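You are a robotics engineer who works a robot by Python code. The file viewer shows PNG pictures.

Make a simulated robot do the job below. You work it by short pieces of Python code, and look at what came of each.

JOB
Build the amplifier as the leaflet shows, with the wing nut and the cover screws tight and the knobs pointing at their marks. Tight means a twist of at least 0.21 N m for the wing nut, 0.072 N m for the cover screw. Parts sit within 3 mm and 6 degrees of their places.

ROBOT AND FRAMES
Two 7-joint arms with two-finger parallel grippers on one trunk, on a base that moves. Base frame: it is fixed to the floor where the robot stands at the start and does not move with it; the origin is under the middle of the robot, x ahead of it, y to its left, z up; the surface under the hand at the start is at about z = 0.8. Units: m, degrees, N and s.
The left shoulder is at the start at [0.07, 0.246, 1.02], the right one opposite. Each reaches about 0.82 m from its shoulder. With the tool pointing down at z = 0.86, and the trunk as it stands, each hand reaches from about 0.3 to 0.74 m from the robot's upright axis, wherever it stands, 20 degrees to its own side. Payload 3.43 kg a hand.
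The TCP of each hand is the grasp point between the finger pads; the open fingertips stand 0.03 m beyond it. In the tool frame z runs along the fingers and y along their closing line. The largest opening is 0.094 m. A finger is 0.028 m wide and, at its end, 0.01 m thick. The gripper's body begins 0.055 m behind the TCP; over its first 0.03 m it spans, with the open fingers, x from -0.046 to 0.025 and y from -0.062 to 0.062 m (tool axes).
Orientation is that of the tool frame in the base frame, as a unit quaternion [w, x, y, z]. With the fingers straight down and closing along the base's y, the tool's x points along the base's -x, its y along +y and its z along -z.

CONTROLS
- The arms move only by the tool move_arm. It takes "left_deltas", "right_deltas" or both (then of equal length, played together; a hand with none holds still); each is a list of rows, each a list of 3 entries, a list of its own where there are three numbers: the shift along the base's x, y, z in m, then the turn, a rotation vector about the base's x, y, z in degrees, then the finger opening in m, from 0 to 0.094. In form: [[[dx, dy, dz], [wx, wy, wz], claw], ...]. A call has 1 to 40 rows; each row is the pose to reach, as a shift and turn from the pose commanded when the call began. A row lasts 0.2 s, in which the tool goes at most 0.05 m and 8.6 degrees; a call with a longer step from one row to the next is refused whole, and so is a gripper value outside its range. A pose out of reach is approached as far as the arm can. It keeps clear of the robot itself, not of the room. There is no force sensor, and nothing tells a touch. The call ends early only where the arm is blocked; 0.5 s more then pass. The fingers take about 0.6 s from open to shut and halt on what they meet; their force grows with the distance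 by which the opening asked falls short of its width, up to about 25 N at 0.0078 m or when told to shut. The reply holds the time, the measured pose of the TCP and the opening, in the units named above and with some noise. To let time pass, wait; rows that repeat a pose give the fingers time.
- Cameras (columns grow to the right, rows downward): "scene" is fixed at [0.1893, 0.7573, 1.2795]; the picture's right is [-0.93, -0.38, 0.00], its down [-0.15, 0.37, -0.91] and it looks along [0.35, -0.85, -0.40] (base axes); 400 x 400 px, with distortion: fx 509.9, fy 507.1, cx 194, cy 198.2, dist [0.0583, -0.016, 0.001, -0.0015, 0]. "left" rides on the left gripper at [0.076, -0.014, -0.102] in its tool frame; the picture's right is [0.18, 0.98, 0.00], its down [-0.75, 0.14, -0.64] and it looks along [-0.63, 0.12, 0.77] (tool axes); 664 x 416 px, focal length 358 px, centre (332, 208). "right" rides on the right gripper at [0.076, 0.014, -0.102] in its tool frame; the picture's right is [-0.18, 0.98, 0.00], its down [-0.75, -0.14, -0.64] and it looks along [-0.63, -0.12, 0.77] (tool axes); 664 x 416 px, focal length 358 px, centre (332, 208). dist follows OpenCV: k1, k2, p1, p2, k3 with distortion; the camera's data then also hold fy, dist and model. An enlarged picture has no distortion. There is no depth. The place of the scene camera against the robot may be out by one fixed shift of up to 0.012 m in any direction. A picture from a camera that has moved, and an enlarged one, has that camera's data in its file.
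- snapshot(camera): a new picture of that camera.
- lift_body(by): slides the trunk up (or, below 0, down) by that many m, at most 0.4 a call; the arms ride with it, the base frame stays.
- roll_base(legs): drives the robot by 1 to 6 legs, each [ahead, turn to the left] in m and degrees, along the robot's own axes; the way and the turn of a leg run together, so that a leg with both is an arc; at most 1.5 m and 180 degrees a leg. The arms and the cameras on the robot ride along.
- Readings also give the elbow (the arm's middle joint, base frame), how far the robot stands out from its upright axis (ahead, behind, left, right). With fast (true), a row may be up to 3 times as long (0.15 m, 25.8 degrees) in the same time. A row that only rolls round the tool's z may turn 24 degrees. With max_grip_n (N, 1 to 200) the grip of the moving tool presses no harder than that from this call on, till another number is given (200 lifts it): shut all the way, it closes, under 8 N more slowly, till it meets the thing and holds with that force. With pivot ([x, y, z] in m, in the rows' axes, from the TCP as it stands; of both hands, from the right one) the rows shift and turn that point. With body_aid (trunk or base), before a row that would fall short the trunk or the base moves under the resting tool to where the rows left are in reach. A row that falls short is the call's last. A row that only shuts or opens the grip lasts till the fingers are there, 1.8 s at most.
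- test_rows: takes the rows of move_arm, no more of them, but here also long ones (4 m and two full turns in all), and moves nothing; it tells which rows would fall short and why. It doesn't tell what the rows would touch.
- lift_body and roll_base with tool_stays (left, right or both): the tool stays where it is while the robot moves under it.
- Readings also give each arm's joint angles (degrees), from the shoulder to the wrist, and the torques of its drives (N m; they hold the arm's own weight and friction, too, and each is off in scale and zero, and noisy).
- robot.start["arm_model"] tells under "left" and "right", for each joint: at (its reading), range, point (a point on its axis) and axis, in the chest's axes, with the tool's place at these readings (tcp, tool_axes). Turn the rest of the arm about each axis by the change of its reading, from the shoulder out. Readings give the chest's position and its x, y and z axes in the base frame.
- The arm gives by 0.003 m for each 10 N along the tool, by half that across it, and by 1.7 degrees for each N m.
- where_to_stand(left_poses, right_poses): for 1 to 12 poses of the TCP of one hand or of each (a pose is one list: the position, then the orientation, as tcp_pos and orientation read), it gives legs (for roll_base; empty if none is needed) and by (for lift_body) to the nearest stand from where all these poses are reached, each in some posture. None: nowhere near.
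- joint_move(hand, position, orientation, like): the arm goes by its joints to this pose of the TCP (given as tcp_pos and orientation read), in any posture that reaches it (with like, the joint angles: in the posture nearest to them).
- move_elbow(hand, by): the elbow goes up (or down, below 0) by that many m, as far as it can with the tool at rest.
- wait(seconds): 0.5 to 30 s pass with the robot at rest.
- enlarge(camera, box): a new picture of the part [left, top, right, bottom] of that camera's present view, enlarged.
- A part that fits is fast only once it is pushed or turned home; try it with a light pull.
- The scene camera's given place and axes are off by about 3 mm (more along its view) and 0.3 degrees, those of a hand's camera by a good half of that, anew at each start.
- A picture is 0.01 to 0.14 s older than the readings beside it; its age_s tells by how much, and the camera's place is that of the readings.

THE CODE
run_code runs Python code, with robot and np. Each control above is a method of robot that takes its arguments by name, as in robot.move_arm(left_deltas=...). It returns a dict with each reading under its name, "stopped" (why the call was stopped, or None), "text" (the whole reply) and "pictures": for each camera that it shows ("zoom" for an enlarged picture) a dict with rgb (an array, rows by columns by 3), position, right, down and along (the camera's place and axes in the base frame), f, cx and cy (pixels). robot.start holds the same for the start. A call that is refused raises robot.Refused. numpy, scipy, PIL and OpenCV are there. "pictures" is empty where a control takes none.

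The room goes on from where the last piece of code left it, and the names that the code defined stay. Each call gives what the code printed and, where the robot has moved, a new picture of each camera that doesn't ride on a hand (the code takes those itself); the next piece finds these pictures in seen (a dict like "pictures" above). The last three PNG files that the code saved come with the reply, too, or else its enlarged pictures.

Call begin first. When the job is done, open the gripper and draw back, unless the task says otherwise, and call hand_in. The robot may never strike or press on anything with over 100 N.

Request:
begin()

```text
The code runs in /workdir/runs/start0.
t: 0.0
left_tcp_pos: [0.5402, 0.2206, 1.152]
left_orientation: [0.0, 0.0, 1.0, 0.0]
left_finger_gap: 0.0938
left_joint angles: [155.2, 7.9, 17.7, 60.2, 26.8, -120.6, 52.4]
left_joint torques: [13.34, 1.28, 1.12, -5.96, -0.02, -0.3, 0.05]
left_elbow: [0.2161, 0.2776, 1.2694]
right_tcp_pos: [0.3929, -0.1614, 1.1163]
right_orientation: [0.0, 0.0, 1.0, 0.001]
right_finger_gap: 0.0941
right_joint angles: [169.6, 30.9, 43.2, 102.0, 7.1, -112.1, 79.5]
right_joint torques: [10.54, -0.97, 4.86, -4.56, 0.07, 0.0, -0.04]
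right_elbow: [0.1353, -0.378, 1.2708]
trunk travel left (down, up): [-0.6, 0.24]
robot x, y, heading: [0.0005, 0.0013, 0.0]
stands out: [0.6, 0.272, 0.341, 0.456]
chest position: [0.0009, 0.0009, 1.0198]
chest axes: [[1.0, 0.0, -0.0001], [0.0, 1.0, 0.0], [0.0001, 0.0, 1.0]]
at 0 s; pictures: scene
```

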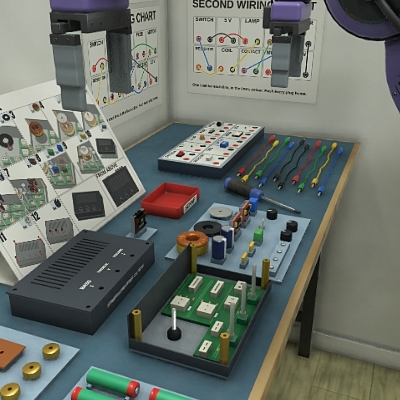

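```python
import numpy as np, cv2, json
from PIL import Image
print(robot.start.keys())
print(robot.start['arm_model'])
def save(p,name):
    Image.fromarray(p['rgb']).save(name)
l=robot.snapshot(camera='left'); r=robot.snapshot(camera='right')
print(l['text'])
print({k:v for k,v in l['pictures']['left'].items() if k!='rgb'})
save(l['pictures']['left'],'l.png'); save(r['pictures']['right'],'r.png')
z=robot.enlarge(camera='scene',box=[0,80,160,290]); save(z['pictures']['zoom'],'z.png')
print(z['text'])
```

```text
dict_keys(['stopped', 'text', 't', 'left_tcp_pos', 'left_orientation', 'left_finger_gap', 'left_joint angles', 'left_joint torques', 'left_elbow', 'right_tcp_pos', 'right_orientation', 'right_finger_gap', 'right_joint angles', 'right_joint torques', 'right_elbow', 'trunk travel left (down, up)', 'robot x, y, heading', 'stands out', 'chest position', 'chest axes', 'pictures', 'arm_model'])
{'left': {'at': [155.2, 7.94, 17.66, 60.25, 26.8, -120.58, 52.39], 'range': [[-66.0, 170.0], [-23.0, 147.0], [-147.0, 147.0], [2.0, 144.0], [-164.0, 164.0], [-164.0, 164.0], [-172.0, 172.0]], 'point': [[0.0699, 0.1771, 0.0001], [0.0699, 0.2463, 0.0001], [0.106, 0.2583, 0.0782], [0.2163, 0.2774, 0.2497], [0.3181, 0.2648, 0.2923], [0.5393, 0.2211, 0.3224], [0.5393, 0.2211, 0.2674]], 'axis': [[0.0, -1.0, 0.0], [-0.9078, 0.0, 0.4194], [-0.4154, -0.1382, -0.8991], [0.2201, 0.9437, -0.2468], [-0.9724, 0.1922, -0.1323], [-0.6867, -0.5283, 0.4994], [-0.001, -0.0001, 1.0]], 'slides': [False, False, False, False, False, False, False], 'tcp': [0.5395, 0.2211, 0.1324], 'tool_axes': [[-1.0, 0.0005, -0.001], [0.0005, 1.0, 0.0001], [0.001, 0.0001, -1.0]]}, 'right': {'at': [169.6, 30.92, 43.15, 102.01, 7.13, -112.13, 79.47], 'range': [[-66.0, 170.0], [-23.0, 147.0], [-147.0, 147.0], [2.0, 144.0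], [-164.0, 164.0], [-164.0, 164.0], [-172.0, 172.0]], 'point': [[0.0699, -0.1771, 0.0001], [0.0699, -0.2463, 0.0001], [0.0833, -0.2909, 0.0734], [0.1378, -0.3776, 0.2508], [0.2255, -0.316, 0.2802], [0.3919, -0.1612, 0.2878], [0.3919, -0.1611, 0.2328]], 'axis': [[0.0, -1.0, 0.0], [0.9836, 0.0, -0.1804], [0.1548, -0.5138, 0.8438], [-0.6051, 0.6259, 0.4921], [0.7317, 0.6808, 0.0338], [0.8521, -0.1563, -0.4994], [0.0011, 0.001, -1.0]], 'slides': [False, False, False, False, False, False, False], 'tcp': [0.3921, -0.161, 0.0978], 'tool_axes': [[-1.0, -0.0017, -0.001], [-0.0017, 1.0, 0.001], [0.0011, 0.001, -1.0]]}}
taken
{'position': array([0.4651, 0.2062, 1.2548]), 'right': array([-1.818e-01,  9.833e-01,  6.000e-04]), 'down': array([0.7534, 0.139 , 0.6426]), 'along': array([ 0.6318,  0.1173, -0.7662]), 'f': 357.6, 'cx': 332.0, 'cy': 208.0, 'age_s': 0.099}
1.90 times; it has an f, cx and cy of its own
at 0 s; pictures: l.png, r.png, z.png
```

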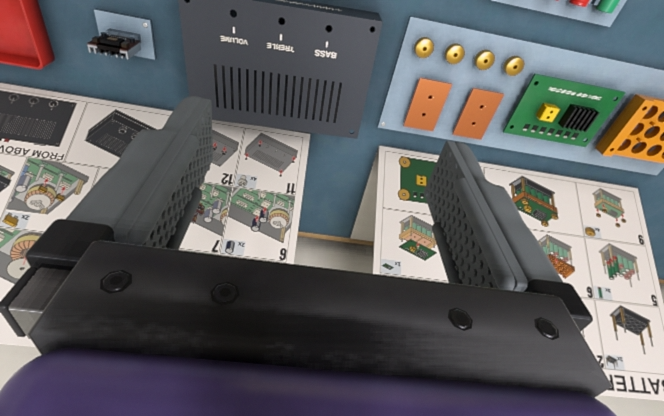

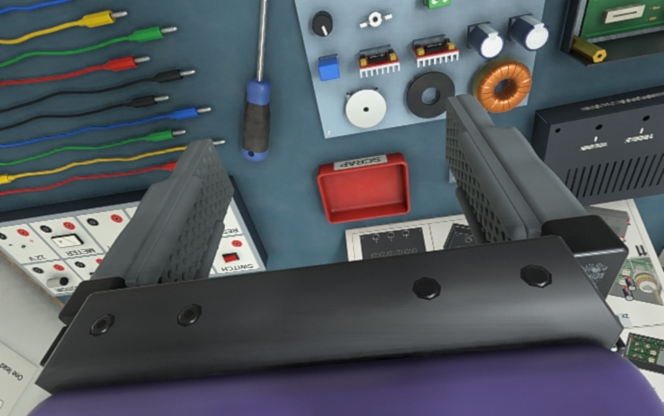

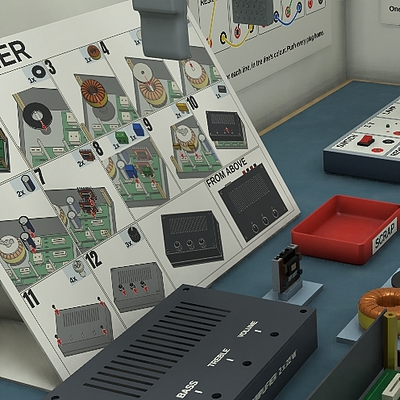

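```python
import time, pickle
from scipy.spatial.transform import Rotation as Rot
np.set_printoptions(precision=4,suppress=True,linewidth=160)
print({k:v for k,v in robot.start['pictures']['scene'].items() if k!='rgb'})
print({k:v for k,v in z['pictures']['zoom'].items() if k!='rgb'}, z['pictures']['zoom']['rgb'].shape)
print(l.keys())
z=robot.enlarge(camera='scene',box=[120,190,310,380]); save(z['pictures']['zoom'],'z1.png')
z=robot.enlarge(camera='scene',box=[170,190,270,290]); save(z['pictures']['zoom'],'z2.png')
z=robot.enlarge(camera='scene',box=[150,260,270,380]); save(z['pictures']['zoom'],'z3.png')
```

```text
{'position': array([0.1893, 0.7573, 1.2795]), 'right': array([-0.9251, -0.3798,  0.    ]), 'down': array([-0.1538,  0.3746, -0.9144]), 'along': array([ 0.3473, -0.8458, -0.4049]), 'f': 509.9, 'cx': 194.0, 'cy': 198.2, 'fy': 507.1, 'dist': array([ 0.0583, -0.016 ,  0.001 , -0.0015,  0.    ]), 'model': 'radial', 'age_s': 0.097}
{'position': array([0.1893, 0.7573, 1.2795]), 'right': array([-0.9251, -0.3798,  0.    ]), 'down': array([-0.1538,  0.3746, -0.9144]), 'along': array([ 0.3473, -0.8458, -0.4049]), 'f': 968.6, 'cx': 392.0, 'cy': 225.1, 'age_s': 0.097} (400, 400, 3)
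dict_keys(['stopped', 'text', 'taken', 'pictures'])
at 0 s; pictures: z1.png, z2.png, z3.png
```

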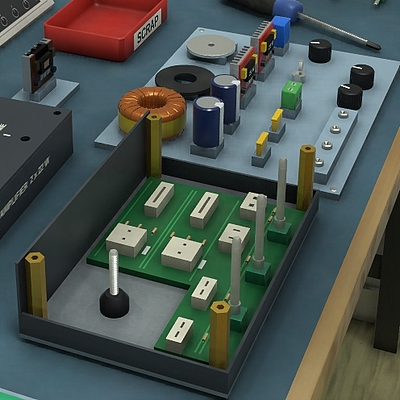

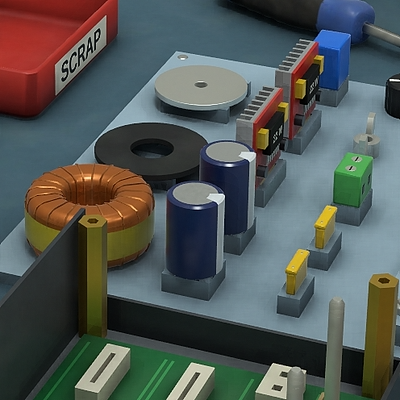

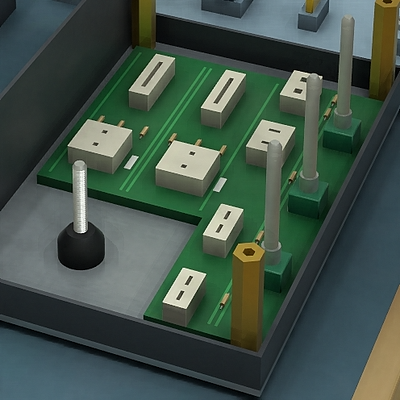

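```python
helpers = r'''
import numpy as np, cv2, time, pickle
from PIL import Image, ImageDraw
from scipy.spatial.transform import Rotation as Rot
def q2R(q): return Rot.from_quat([q[1],q[2],q[3],q[0]])
def R2q(R):
    q=R.as_quat(); return [float(q[3]),float(q[0]),float(q[1]),float(q[2])]
DOWN=q2R([0,0,1,0])
def Rz(d): return Rot.from_euler('z',d,degrees=True)
def Ry(d): return Rot.from_euler('y',d,degrees=True)
def Rx(d): return Rot.from_euler('x',d,degrees=True)
def ori(yaw=0,tilt=0,roll=0):
    # tilt>0: fingers point forward (along the yawed heading)
    return Rz(yaw)*Ry(-tilt)*Rx(roll)*DOWN
def upd(r):
    global S
    if 'left_tcp_pos' in r: S=r
    return r
def meas(h): return np.array(S[h+'_tcp_pos']), q2R(S[h+'_orientation'])
def gap(h): return S[h+'_finger_gap']
def sync(h):
    p,R=meas(h); C[h]['p']=p.copy(); C[h]['R']=R
def ypr(R):
    e=(R*DOWN.inv()).as_euler('ZYX',degrees=True); return np.array([e[0],-e[1],e[2]])
def rep(h):
    p,R=meas(h)
    print(h,'t=%.1f'%S['t'],'p',np.round(p,4),'ytr',np.round(ypr(R),2),'gap',gap(h),'err mm',np.round((p-C[h]['p'])*1000,1),'deg',np.round((R*C[h]['R'].inv()).as_rotvec(degrees=True),2),'stopped:',S.get('stopped'))
def play(h,poses,quiet=False,**kw):
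    # poses: list of (p,R,g) absolute
    r=None
    i=0
    while i<len(poses):
        p0,R0=C[h]['p'],C[h]['R']
        ch=[]
        for q in poses[i:i+40]:
            if (q[1]*R0.inv()).magnitude()>np.radians(170) and ch: break
            ch.append(q)
        i+=len(ch)
        rows=[[[float(x) for x in p-p0],[float(x) for x in (R*R0.inv()).as_rotvec(degrees=True)],float(g)] for p,R,g in ch]
        r=upd(robot.move_arm(**{h+'_deltas':rows},**kw))
        C[h]['p']=np.array(ch[-1][0],float); C[h]['R']=ch[-1][1]; C[h]['g']=ch[-1][2]
        if r['stopped']:
            print('STOPPED:',r['stopped']); print(r['text'][:600]); sync(h); break
    if not quiet: rep(h)
    return r
def seg(p0,R0,p1,R1,g,v=0.035,w=7.5):
    p1=np.array(p1,float)
    rv=(R1*R0.inv()).as_rotvec()
    n=int(max(1,np.ceil(np.linalg.norm(p1-p0)/v-1e-6),np.ceil(np.degrees(np.linalg.norm(rv))/w-1e-6)))
    return [(p0+(p1-p0)*k/n,Rot.from_rotvec(rv*k/n)*R0,g) for k in range(1,n+1)]
def go(h,p=None,R=None,g=None,v=0.035,w=7.5,hold=0,quiet=False,**kw):
    c=C[h]
    p=c['p'] if p is None else np.array(p,float); R=c['R'] if R is None else R; g=c['g'] if g is None else g
    ps=seg(c['p'],c['R'],p,R,g,v,w)
    ps+= [ps[-1]]*hold
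    return play(h,ps,quiet,**kw)
def rel(h,d,**kw): return go(h,C[h]['p']+np.array(d,float),**kw)
def test(h,p,R,g=0.05):
    c=C[h]; ps=seg(c['p'],c['R'],p,R,g,0.045,8)
    rows=[[[float(x) for x in p-c['p']],[float(x) for x in (R*c['R'].inv()).as_rotvec(degrees=True)],float(g)] for p,R,g in ps]
    return robot.test_rows(**{h+'_deltas':rows})['text']
def save(p,name,s=1,rot=False):
    im=Image.fromarray(p['rgb'] if isinstance(p,dict) else p)
    if s!=1: im=im.resize((int(im.width*s),int(im.height*s)),Image.LANCZOS)
    if rot: im=im.rotate(180)
    im.save(name)
def snap(cam,name=None,s=1,rot=False):
    p=robot.snapshot(camera=cam)['pictures'][cam]
    if name: save(p,name,s,rot)
    return p
def zoom(cam,box,name=None,s=1,rot=False):
    p=robot.enlarge(camera=cam,box=[int(b) for b in box])['pictures']['zoom']
    if name: save(p,name,s,rot)
    return p
def ray(p,u,v):
    if 'dist' in p:
        K=np.array([[p['f'],0,p['cx']],[0,p.get('fy',p['f']),p['cy']],[0,0,1]])
        x,y=cv2.undistortPoints(np.array([[[u,v]]],float),K,np.array(p['dist']))[0,0]
    else: x,y=(u-p['cx'])/p['f'],(v-p['cy'])/p['f']
    d=p['along']+x*p['right']+y*p['down']
    return np.array(p['position']),d/np.linalg.norm(d)
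def onz(p,u,v,z):
    o,d=ray(p,u,v); return o+d*(z-o[2])/d[2]
def proj(p,X):
    X=np.array(X,float)-p['position']
    x,y,zz=X@p['right'],X@p['down'],X@p['along']
    x=x/zz;y=y/zz
    if 'dist' in p:
        k1,k2,p1,p2,k3=p['dist']; r2=x*x+y*y; f=1+k1*r2+k2*r2*r2+k3*r2**3
        x,y=x*f+2*p1*x*y+p2*(r2+2*x*x), y*f+p1*(r2+2*y*y)+2*p2*x*y
    return np.stack([p['cx']+p['f']*x,p['cy']+p.get('fy',p['f'])*y],-1)
def tri(obs):
    A=np.zeros((3,3));b=np.zeros(3); rs=[ray(*o) for o in obs]
    for o,d in rs:
        M=np.eye(3)-np.outer(d,d);A+=M;b+=M@o
    X=np.linalg.solve(A,b)
    return X,np.array([np.linalg.norm(np.cross(X-o,d))*1000 for o,d in rs])
'''
open('helpers.py','w').write(helpers); exec(helpers)
S=robot.start
C={h:{'p':np.array(S[h+'_tcp_pos']),'R':DOWN,'g':0.094} for h in ('left','right')}
print(test('left',[0.60,0.03,1.08],ori(-10,35)))
```

```text
every row is in reach
at 0 s; pictures: scene
```

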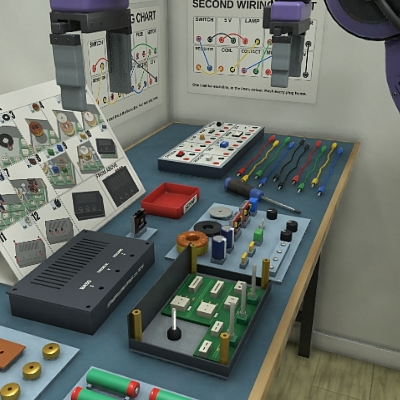

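```python
go('left',[0.62,0.03,1.10],ori(-10,35))
p=snap('left','l.png',1.5,True)
```

```text
left t=2.0 p [0.6177 0.0308 1.1013] ytr [-9.98 34.8   0.  ] gap 0.0938 err mm [-2.3  0.8  1.3] deg [0.04 0.2  0.02] stopped: None
at 2 s; pictures: scene, l.png
```

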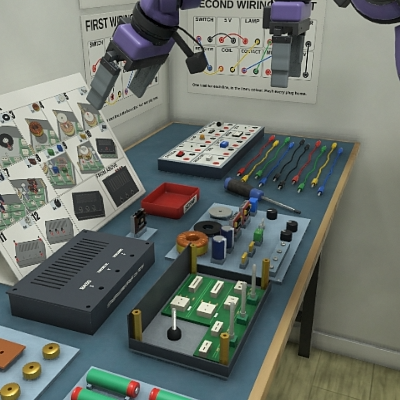

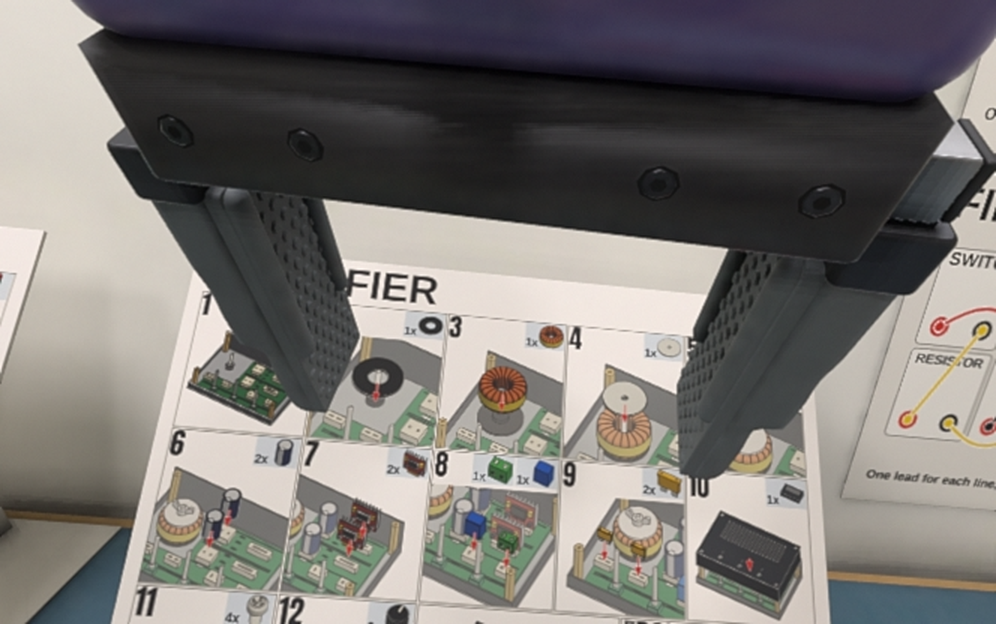

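```python
go('left',[0.64,0.02,1.08],ori(-8,35))
p=snap('left','l.png',1.5,True)
zoom('left',[330,0,600,170],'z1.png',1.5,True)
zoom('left',[100,0,370,170],'z2.png',1.5,True)
```

```text
left t=2.9 p [0.6389 0.0201 1.0805] ytr [-8.01 34.88 -0.13] gap 0.0938 err mm [-1.1  0.1  0.5] deg [-0.09  0.13 -0.08] stopped: None
at 3 s; pictures: scene, l.png, z1.png, z2.png
```

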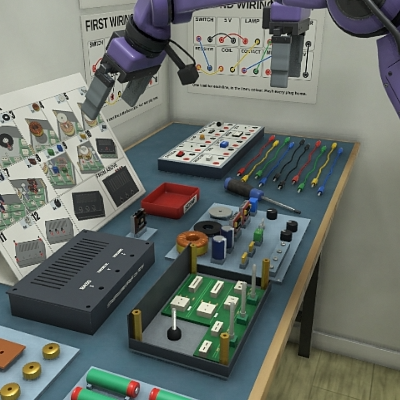

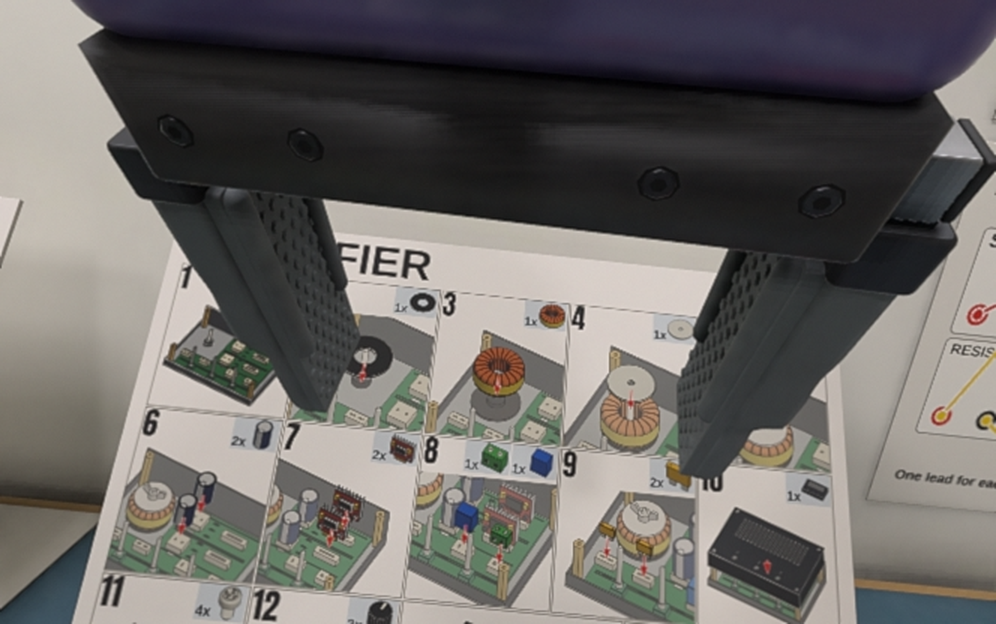

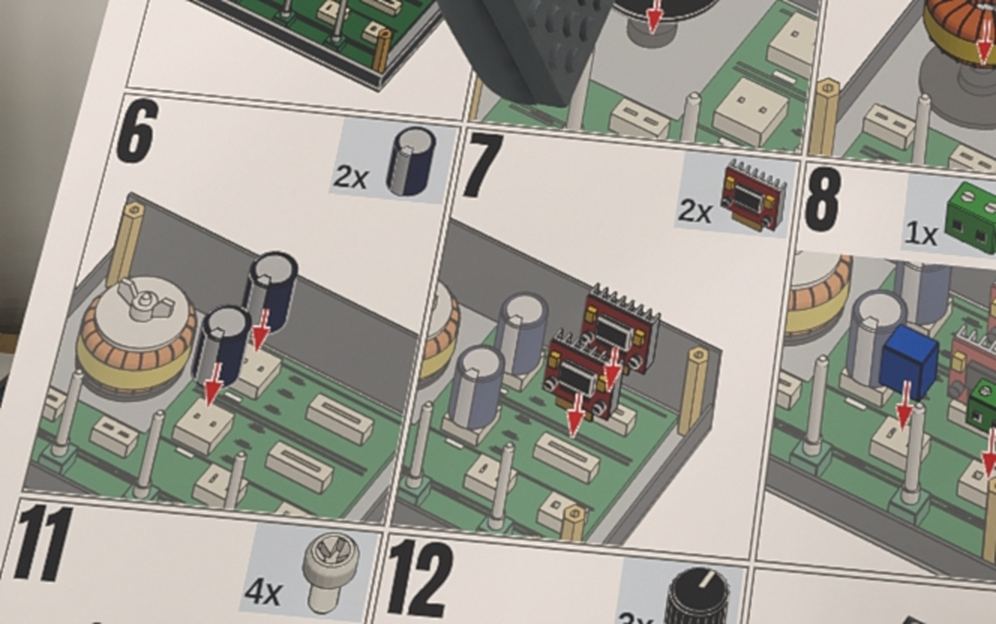

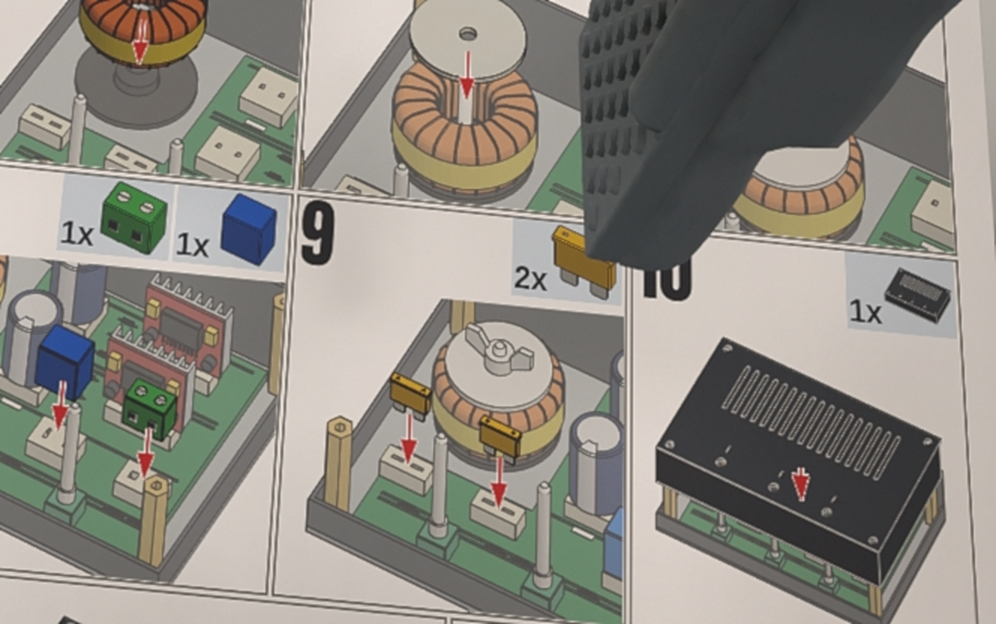

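```python
go('left',[0.63,0.02,1.125],ori(-8,47))
p=snap('left')
zoom('left',[330,0,600,170],'z1.png',1.5,True)
zoom('left',[90,0,360,170],'z2.png',1.5,True)
go('left',[0.62,0.02,1.04],ori(-8,15))
p=snap('left','l.png',1.5,True)
```

```text
left t=3.9 p [0.628  0.0198 1.1238] ytr [-8.28 47.    0.35] gap 0.0938 err mm [-2.  -0.2 -1.2] deg [ 0.24 -0.03 -0.02] stopped: None
left t=5.6 p [0.619  0.0207 1.0402] ytr [-8.13 15.19  0.27] gap 0.0938 err mm [-1.   0.7  0.2] deg [ 0.24 -0.22 -0.06] stopped: None
at 6 s; pictures: scene, z1.png, z2.png, l.png
```

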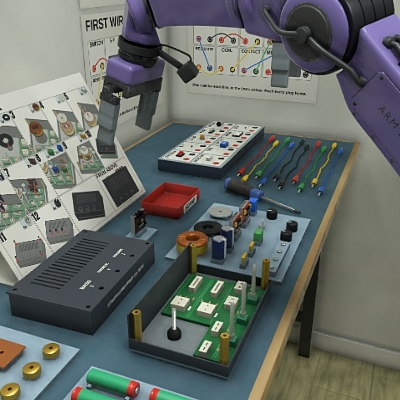

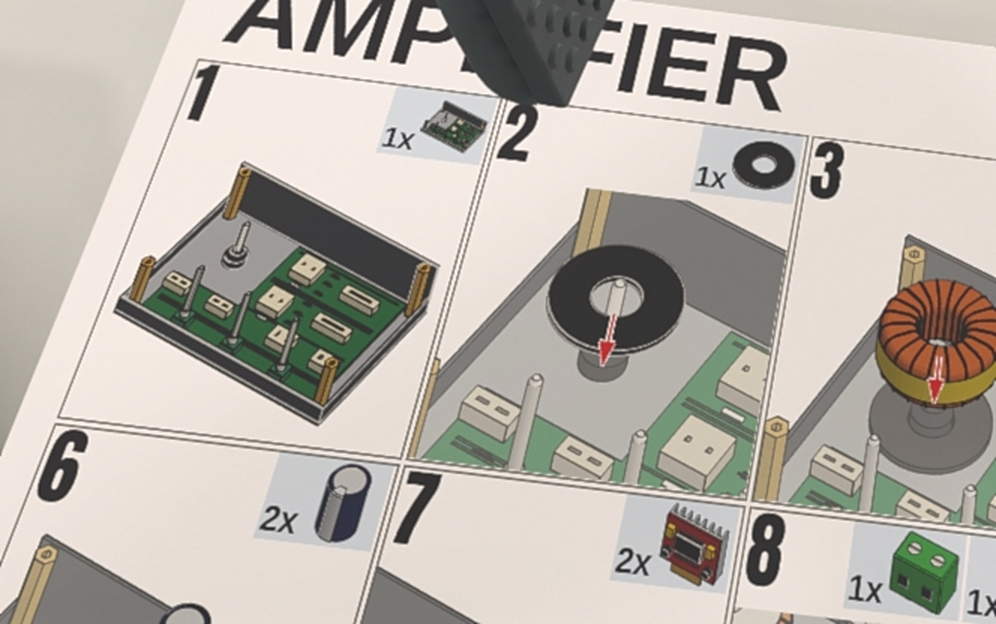

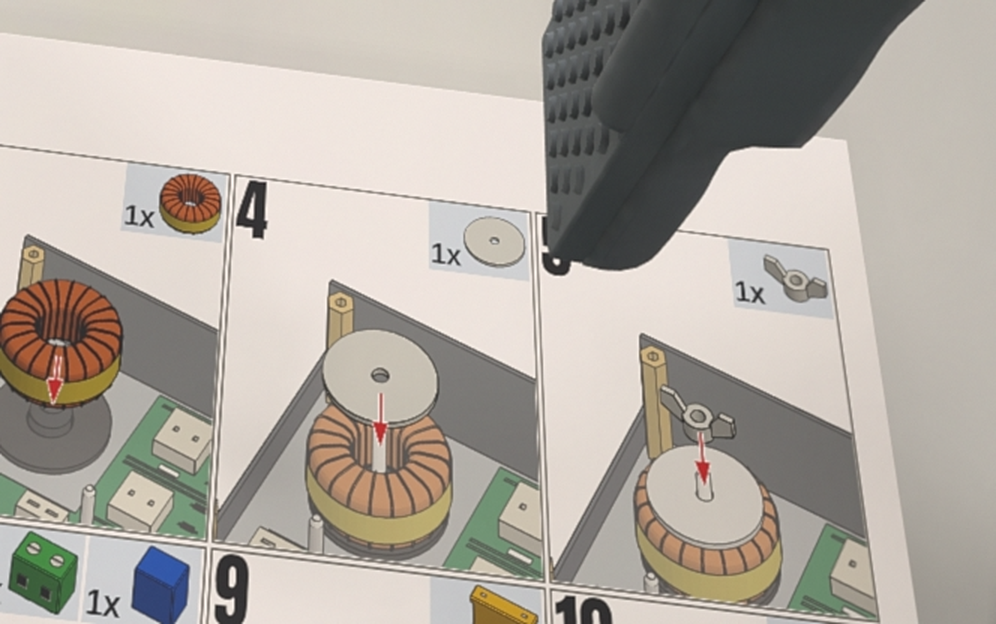

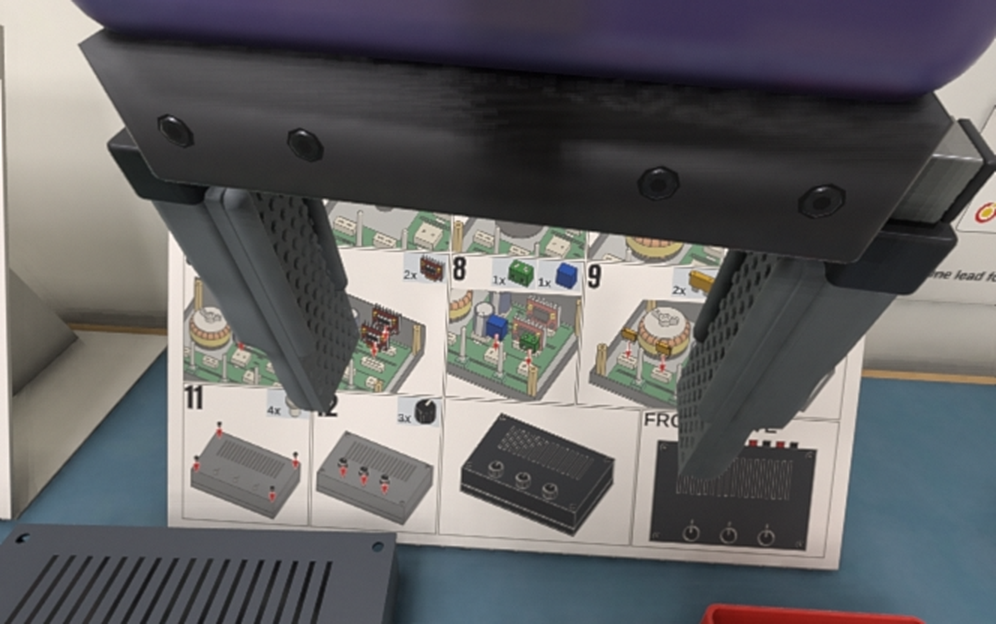

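```python
zoom('left',[360,40,560,165],'z1.png',1.5,True)
zoom('left',[260,140,410,250],'z3.png',1.5,True)
go('left',[0.62,-0.01,1.06],ori(-8,24))
zoom('left',[110,0,370,150],'z2.png',1.5,True)
```

```text
left t=6.6 p [ 0.6186 -0.0083  1.0582] ytr [-7.96 23.95 -0.07] gap 0.0938 err mm [-1.4  1.7 -1.8] deg [-0.06  0.06  0.02] stopped: None
at 7 s; pictures: scene, z1.png, z3.png, z2.png
```

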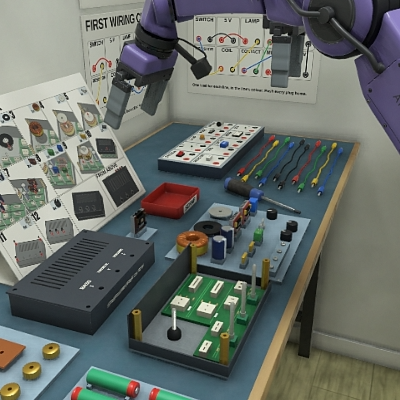

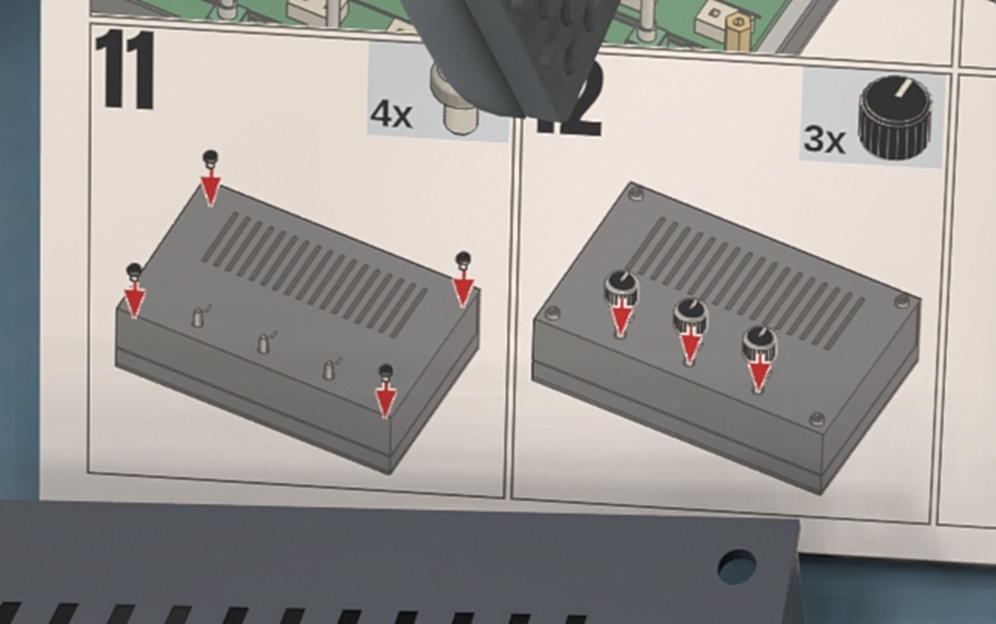

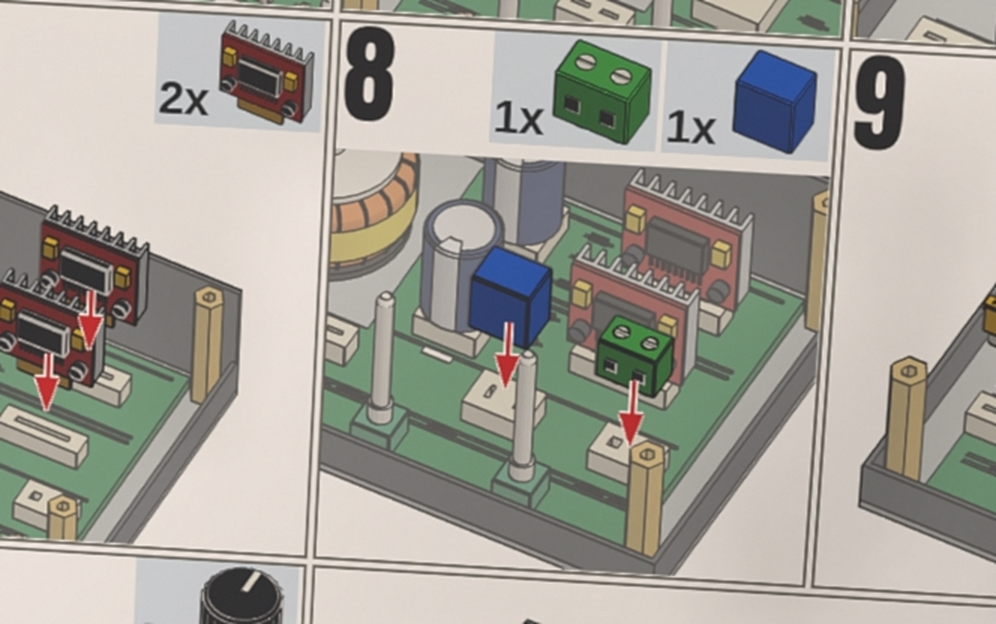

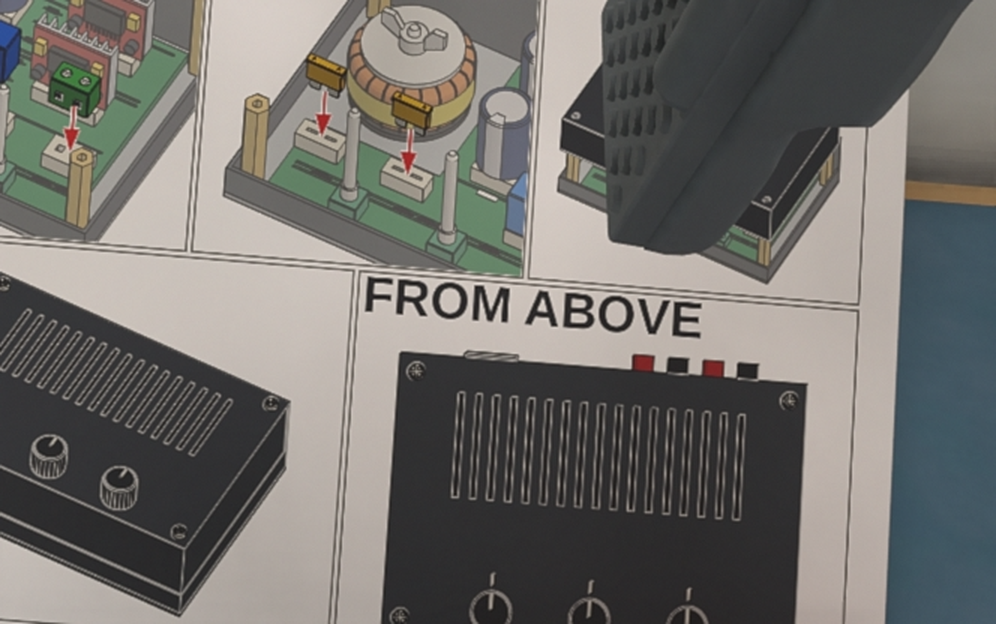

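```python
go('right',[0.38,-0.30,1.12])
go('left',[0.44,0.19,1.02],ori(-10,-10))
PA=snap('left','l1.png',1.5,True)
go('left',[0.44,-0.07,1.02],ori(-10,-10))
PB=snap('left','l2.png',1.5,True)
```

```text
right t=8.0 p [ 0.3783 -0.2989  1.1198] ytr [-0.    0.11  0.23] gap 0.0941 err mm [-1.7  1.1 -0.2] deg [ 0.23 -0.11  0.  ] stopped: None
left t=10.3 p [0.4387 0.1903 1.02  ] ytr [-10.14  -9.79  -0.06] gap 0.0938 err mm [-1.3  0.3  0. ] deg [-0.1  -0.2  -0.13] stopped: None
left t=12.5 p [ 0.4396 -0.0689  1.0211] ytr [-10.14  -9.91   0.04] gap 0.0938 err mm [-0.4  1.1  1.1] deg [ 0.03 -0.09 -0.14] stopped: None
at 13 s; pictures: scene, l1.png, l2.png
```

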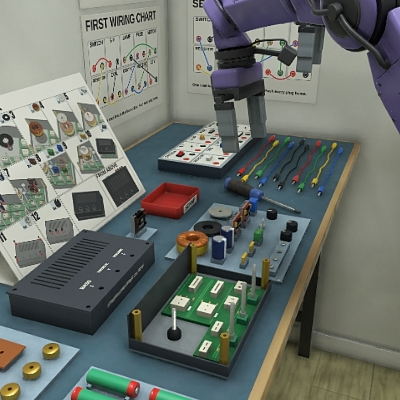

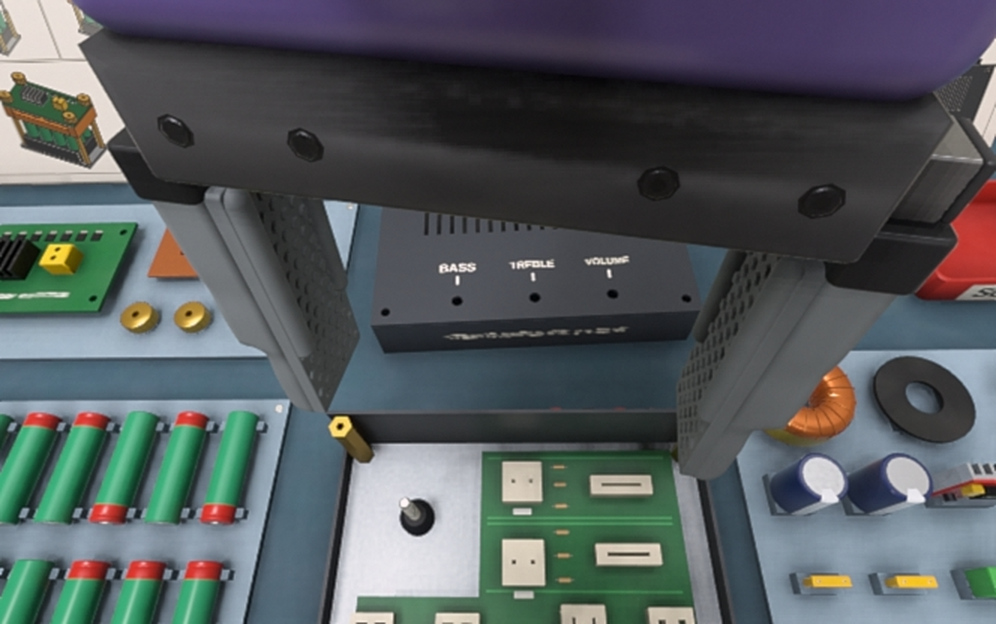

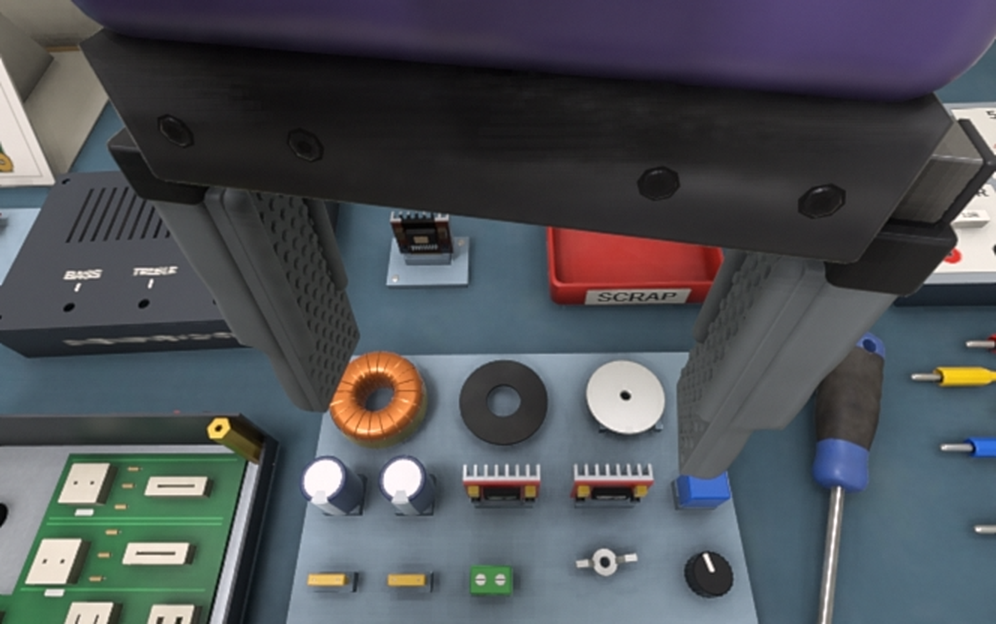

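```python
ps=[]
t0=time.time()
for i in range(6):
    p=snap('left'); ps.append(np.r_[p['position'],p['along'],p['right']])
print(time.time()-t0); print(np.array(ps))
for i in range(4):
    upd(robot.wait(seconds=0.5)); p=snap('left'); print(S['t'],S['left_tcp_pos'],S['left_orientation'],p['position'],p['along'])
t0=time.time()
z=zoom('left',[166,0,332,104]); print({k:v for k,v in z.items() if k!='rgb'},z['rgb'].shape,time.time()-t0)
z=zoom('left',[166,0,270,104]); print({k:v for k,v in z.items() if k!='rgb'},z['rgb'].shape,time.time()-t0)
print(S['text'])
```

```text
3.266256332397461
[[ 0.3813 -0.0726  1.1354  0.5035  0.0314 -0.8634 -0.0051  0.9995  0.0334]
 [ 0.3813 -0.0726  1.1354  0.5035  0.0314 -0.8634 -0.0051  0.9995  0.0334]
 [ 0.3813 -0.0726  1.1354  0.5035  0.0314 -0.8634 -0.0051  0.9995  0.0334]
 [ 0.3813 -0.0726  1.1354  0.5035  0.0314 -0.8634 -0.0051  0.9995  0.0334]
 [ 0.3813 -0.0726  1.1354  0.5035  0.0314 -0.8634 -0.0051  0.9995  0.0334]
 [ 0.3813 -0.0726  1.1354  0.5035  0.0314 -0.8634 -0.0051  0.9995  0.0334]]
13.0 [0.4397, -0.0687, 1.021] [-0.085, 0.088, 0.992, 0.007] [ 0.3814 -0.0722  1.1353] [ 0.5038  0.0299 -0.8633]
13.5 [0.4397, -0.0687, 1.0211] [-0.085, 0.088, 0.992, 0.007] [ 0.3814 -0.0721  1.1353] [ 0.5038  0.0299 -0.8632]
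14.0 [0.4398, -0.0687, 1.0211] [-0.085, 0.088, 0.992, 0.007] [ 0.3814 -0.0721  1.1353] [ 0.5038  0.0299 -0.8633]
14.6 [0.4398, -0.0687, 1.021] [-0.085, 0.088, 0.992, 0.007] [ 0.3814 -0.0721  1.1353] [ 0.5038  0.03   -0.8633]
{'position': array([ 0.3814, -0.0721,  1.1353]), 'right': array([-0.0048,  0.9995,  0.0319]), 'down': array([ 0.8638, -0.0119,  0.5037]), 'along': array([ 0.5038,  0.03  , -0.8633]), 'f': 1430.3, 'cx': 664.0, 'cy': 832.0, 'age_s': 0.105} (416, 664, 3) 0.5698578357696533
{'position': array([ 0.3814, -0.0721,  1.1353]), 'right': array([-0.0048,  0.9995,  0.0319]), 'down': array([ 0.8638, -0.0119,  0.5037]), 'along': array([ 0.5038,  0.03  , -0.8633]), 'f': 1430.3, 'cx': 788.0, 'cy': 832.0, 'age_s': 0.105} (416, 664, 3) 1.0886497497558594
t: 14.6
left_tcp_pos: [0.4398, -0.0687, 1.021]
left_orientation: [-0.085, 0.088, 0.992, 0.007]
left_finger_gap: 0.0938
left_joint angles: [148.1, -13.0, 43.4, 69.3, 25.8, -105.4, 68.4]
left_joint torques: [12.44, 9.11, 1.43, -6.13, 0.05, -0.33, 0.06]
left_elbow: [0.2346, 0.1617, 1.2423]
right_tcp_pos: [0.3791, -0.2998, 1.1208]
right_orientation: [0.0, 0.0, 1.0, 0.001]
right_finger_gap: 0.0941
right_joint angles: [170.1, 56.8, 45.1, 105.1, 4.7, -137.7, 90.7]
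right_joint torques: [9.64, -5.51, 6.92, -3.39, 0.03, 0.04, -0.06]
right_elbow: [0.1212, -0.4743, 1.189]
trunk travel left (down, up): [-0.6, 0.24]
robot x, y, heading: [0.0005, 0.0013, 0.0]
stands out: [0.527, 0.272, 0.311, 0.556]
chest position: [0.0006, 0.0008, 1.0191]
chest axes: [[1.0, 0.0, -0.0001], [0.0, 1.0, 0.0002], [0.0001, -0.0002, 1.0]]
at 15 s; pictures: scene, 050_zoom.png, 051_zoom.png
```

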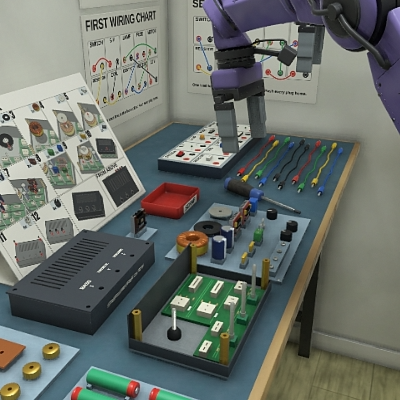

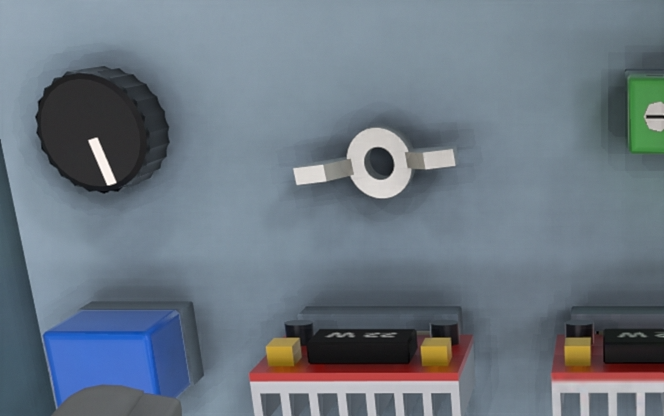

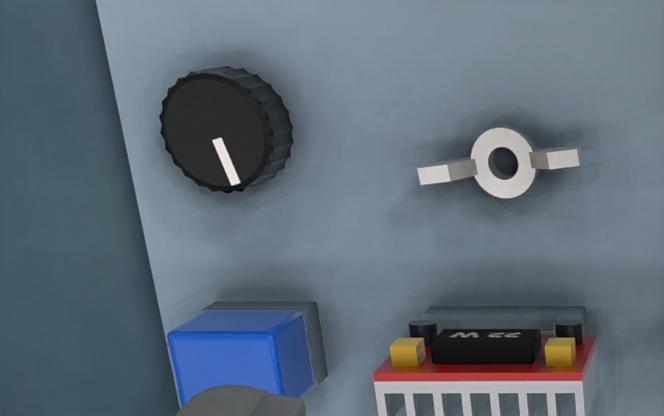

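```python
h2=r'''
def settle(t=0.5): upd(robot.wait(seconds=t))
def mos(cam,box=(0,0,664,260),k=2,name=None,rot=True):
    W,H=(400,400) if cam=='scene' else (664,416)
    tw,th=W//k,H//k
    x0,y0,x1,y1=box
    nx=int(np.ceil((x1-x0)/tw)); ny=int(np.ceil((y1-y0)/th))
    x0=max(0,min(x0,W-nx*tw)); y0=max(0,min(y0,H-ny*th))
    out=None
    for j in range(ny):
        for i in range(nx):
            z=zoom(cam,[x0+i*tw,y0+j*th,x0+(i+1)*tw,y0+(j+1)*th])
            if out is None:
                out=dict(z); out['rgb']=np.zeros((H*ny,W*nx,3),np.uint8)
            dx,dy=out['cx']-z['cx'],out['cy']-z['cy']
            if abs(dx-i*W)<0.06 and abs(dy-j*H)<0.06: out['rgb'][j*H:(j+1)*H,i*W:(i+1)*W]=z['rgb']
            else:
                M=np.float32([[1,0,dx-i*W],[0,1,dy-j*H]])
                out['rgb'][j*H:(j+1)*H,i*W:(i+1)*W]=cv2.warpAffine(z['rgb'],M,(W,H),borderMode=cv2.BORDER_REPLICATE)
    out['cam']=cam
    if cam!='scene': out['tcp']=meas(cam)[0]; out['q']=S[cam+'_orientation']; out['joints']=S[cam+'_joint angles']
    if name: save(out,name,1,rot)
    return out
def campose(h,target,dist,yaw,tilt,row=90,roll=0):
    # TCP pose such that the camera sees target at picture (332,row) from dist
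    R=ori(yaw,tilt,roll); s=-1 if h=='left' else 1
    c=np.array([0.076,0.014*s,-0.102]); al=np.array([-0.63,-0.117*s,0.767]); dn=np.array([-0.754,-0.139*s,-0.642])
    d=al+dn*(row-208)/357.6; d/=np.linalg.norm(d)
    return np.array(target)-R.apply(c+d*dist),R
'''
open('helpers.py','a').write(h2); exec(h2)
T=[0.42,0.06,0.81]
views=[(-10,-10),(-10,12),(35,-5),(80,-5),(-55,-5),(-100,-5),(-150,0)]
for y,t in views:
    p,R=campose('left',T,0.32,y,t); print(y,t,p,test('left',p,R,0.094))
```

```text
-10 -10 [0.4135 0.0534 1.0095] every row is in reach
-10 12 [0.3403 0.0663 0.9929] every row is in reach
35 -5 [0.4058 0.0408 1.0082] every row is in reach
80 -5 [0.4236 0.0364 1.0082] every row is in reach
-55 -5 [0.4008 0.0742 1.0082] every row is in reach
-100 -5 [0.4164 0.0836 1.0082] every row is in reach
-150 0 [0.4507 0.0865 1.0055] every row is in reach
at 15 s; pictures: scene
```

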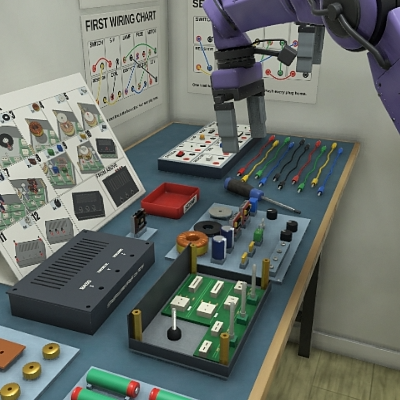

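```python
VL=[]
T=[0.42,0.15,0.81]
for y,t,d in [(-10,-10,0.28),(-10,15,0.30),(35,-5,0.28),(80,-5,0.28),(-55,-5,0.28),(-100,-5,0.28),(-160,-5,0.28)]:
    p,R=campose('left',T,d,y,t); go('left',p,R); settle(1.0)
    VL.append(mos('left',(0,0,664,208),2))
save(VL[0],'a.png',1,True); save(VL[3],'b.png',1,True); save(VL[6],'c.png',1,True)
```

```text
left t=16.5 p [0.4214 0.1447 0.9692] ytr [-10.27  -9.78  -0.19] gap 0.0938 err mm [-0.2 -0.  -1.1] deg [-0.22 -0.19 -0.24] stopped: None
left t=18.9 p [0.342  0.156  0.9739] ytr [-10.08  15.23   0.07] gap 0.0938 err mm [-0.8 -1.2  1.5] deg [ 0.03 -0.24 -0.07] stopped: None
left t=21.9 p [0.4135 0.14   0.9708] ytr [35.07 -4.97  0.25] gap 0.0938 err mm [0.1 0.6 0.9] deg [0.22 0.12 0.05] stopped: None
left t=24.7 p [0.4218 0.137  0.9702] ytr [79.95 -4.99  0.29] gap 0.0938 err mm [-1.  -0.8  0.3] deg [ 0.06  0.29 -0.08] stopped: None
left t=29.8 p [0.4086 0.1583 0.9707] ytr [-54.83  -4.82  -0.17] gap 0.0938 err mm [-0.8  1.7  0.8] deg [-0.25  0.04  0.18] stopped: None
left t=32.5 p [0.4177 0.1629 0.9708] ytr [-100.16   -4.87   -0.11] gap 0.0938 err mm [0.5 0.7 0.9] deg [-0.11  0.13 -0.15] stopped: None
left t=35.7 p [0.4273 0.1589 0.9698] ytr [-159.95   -4.9    -0.06] gap 0.0938 err mm [-1.8  0.4 -0.1] deg [0.03 0.12 0.06] stopped: None
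at 37 s; pictures: scene, a.png, b.png, c.png
```

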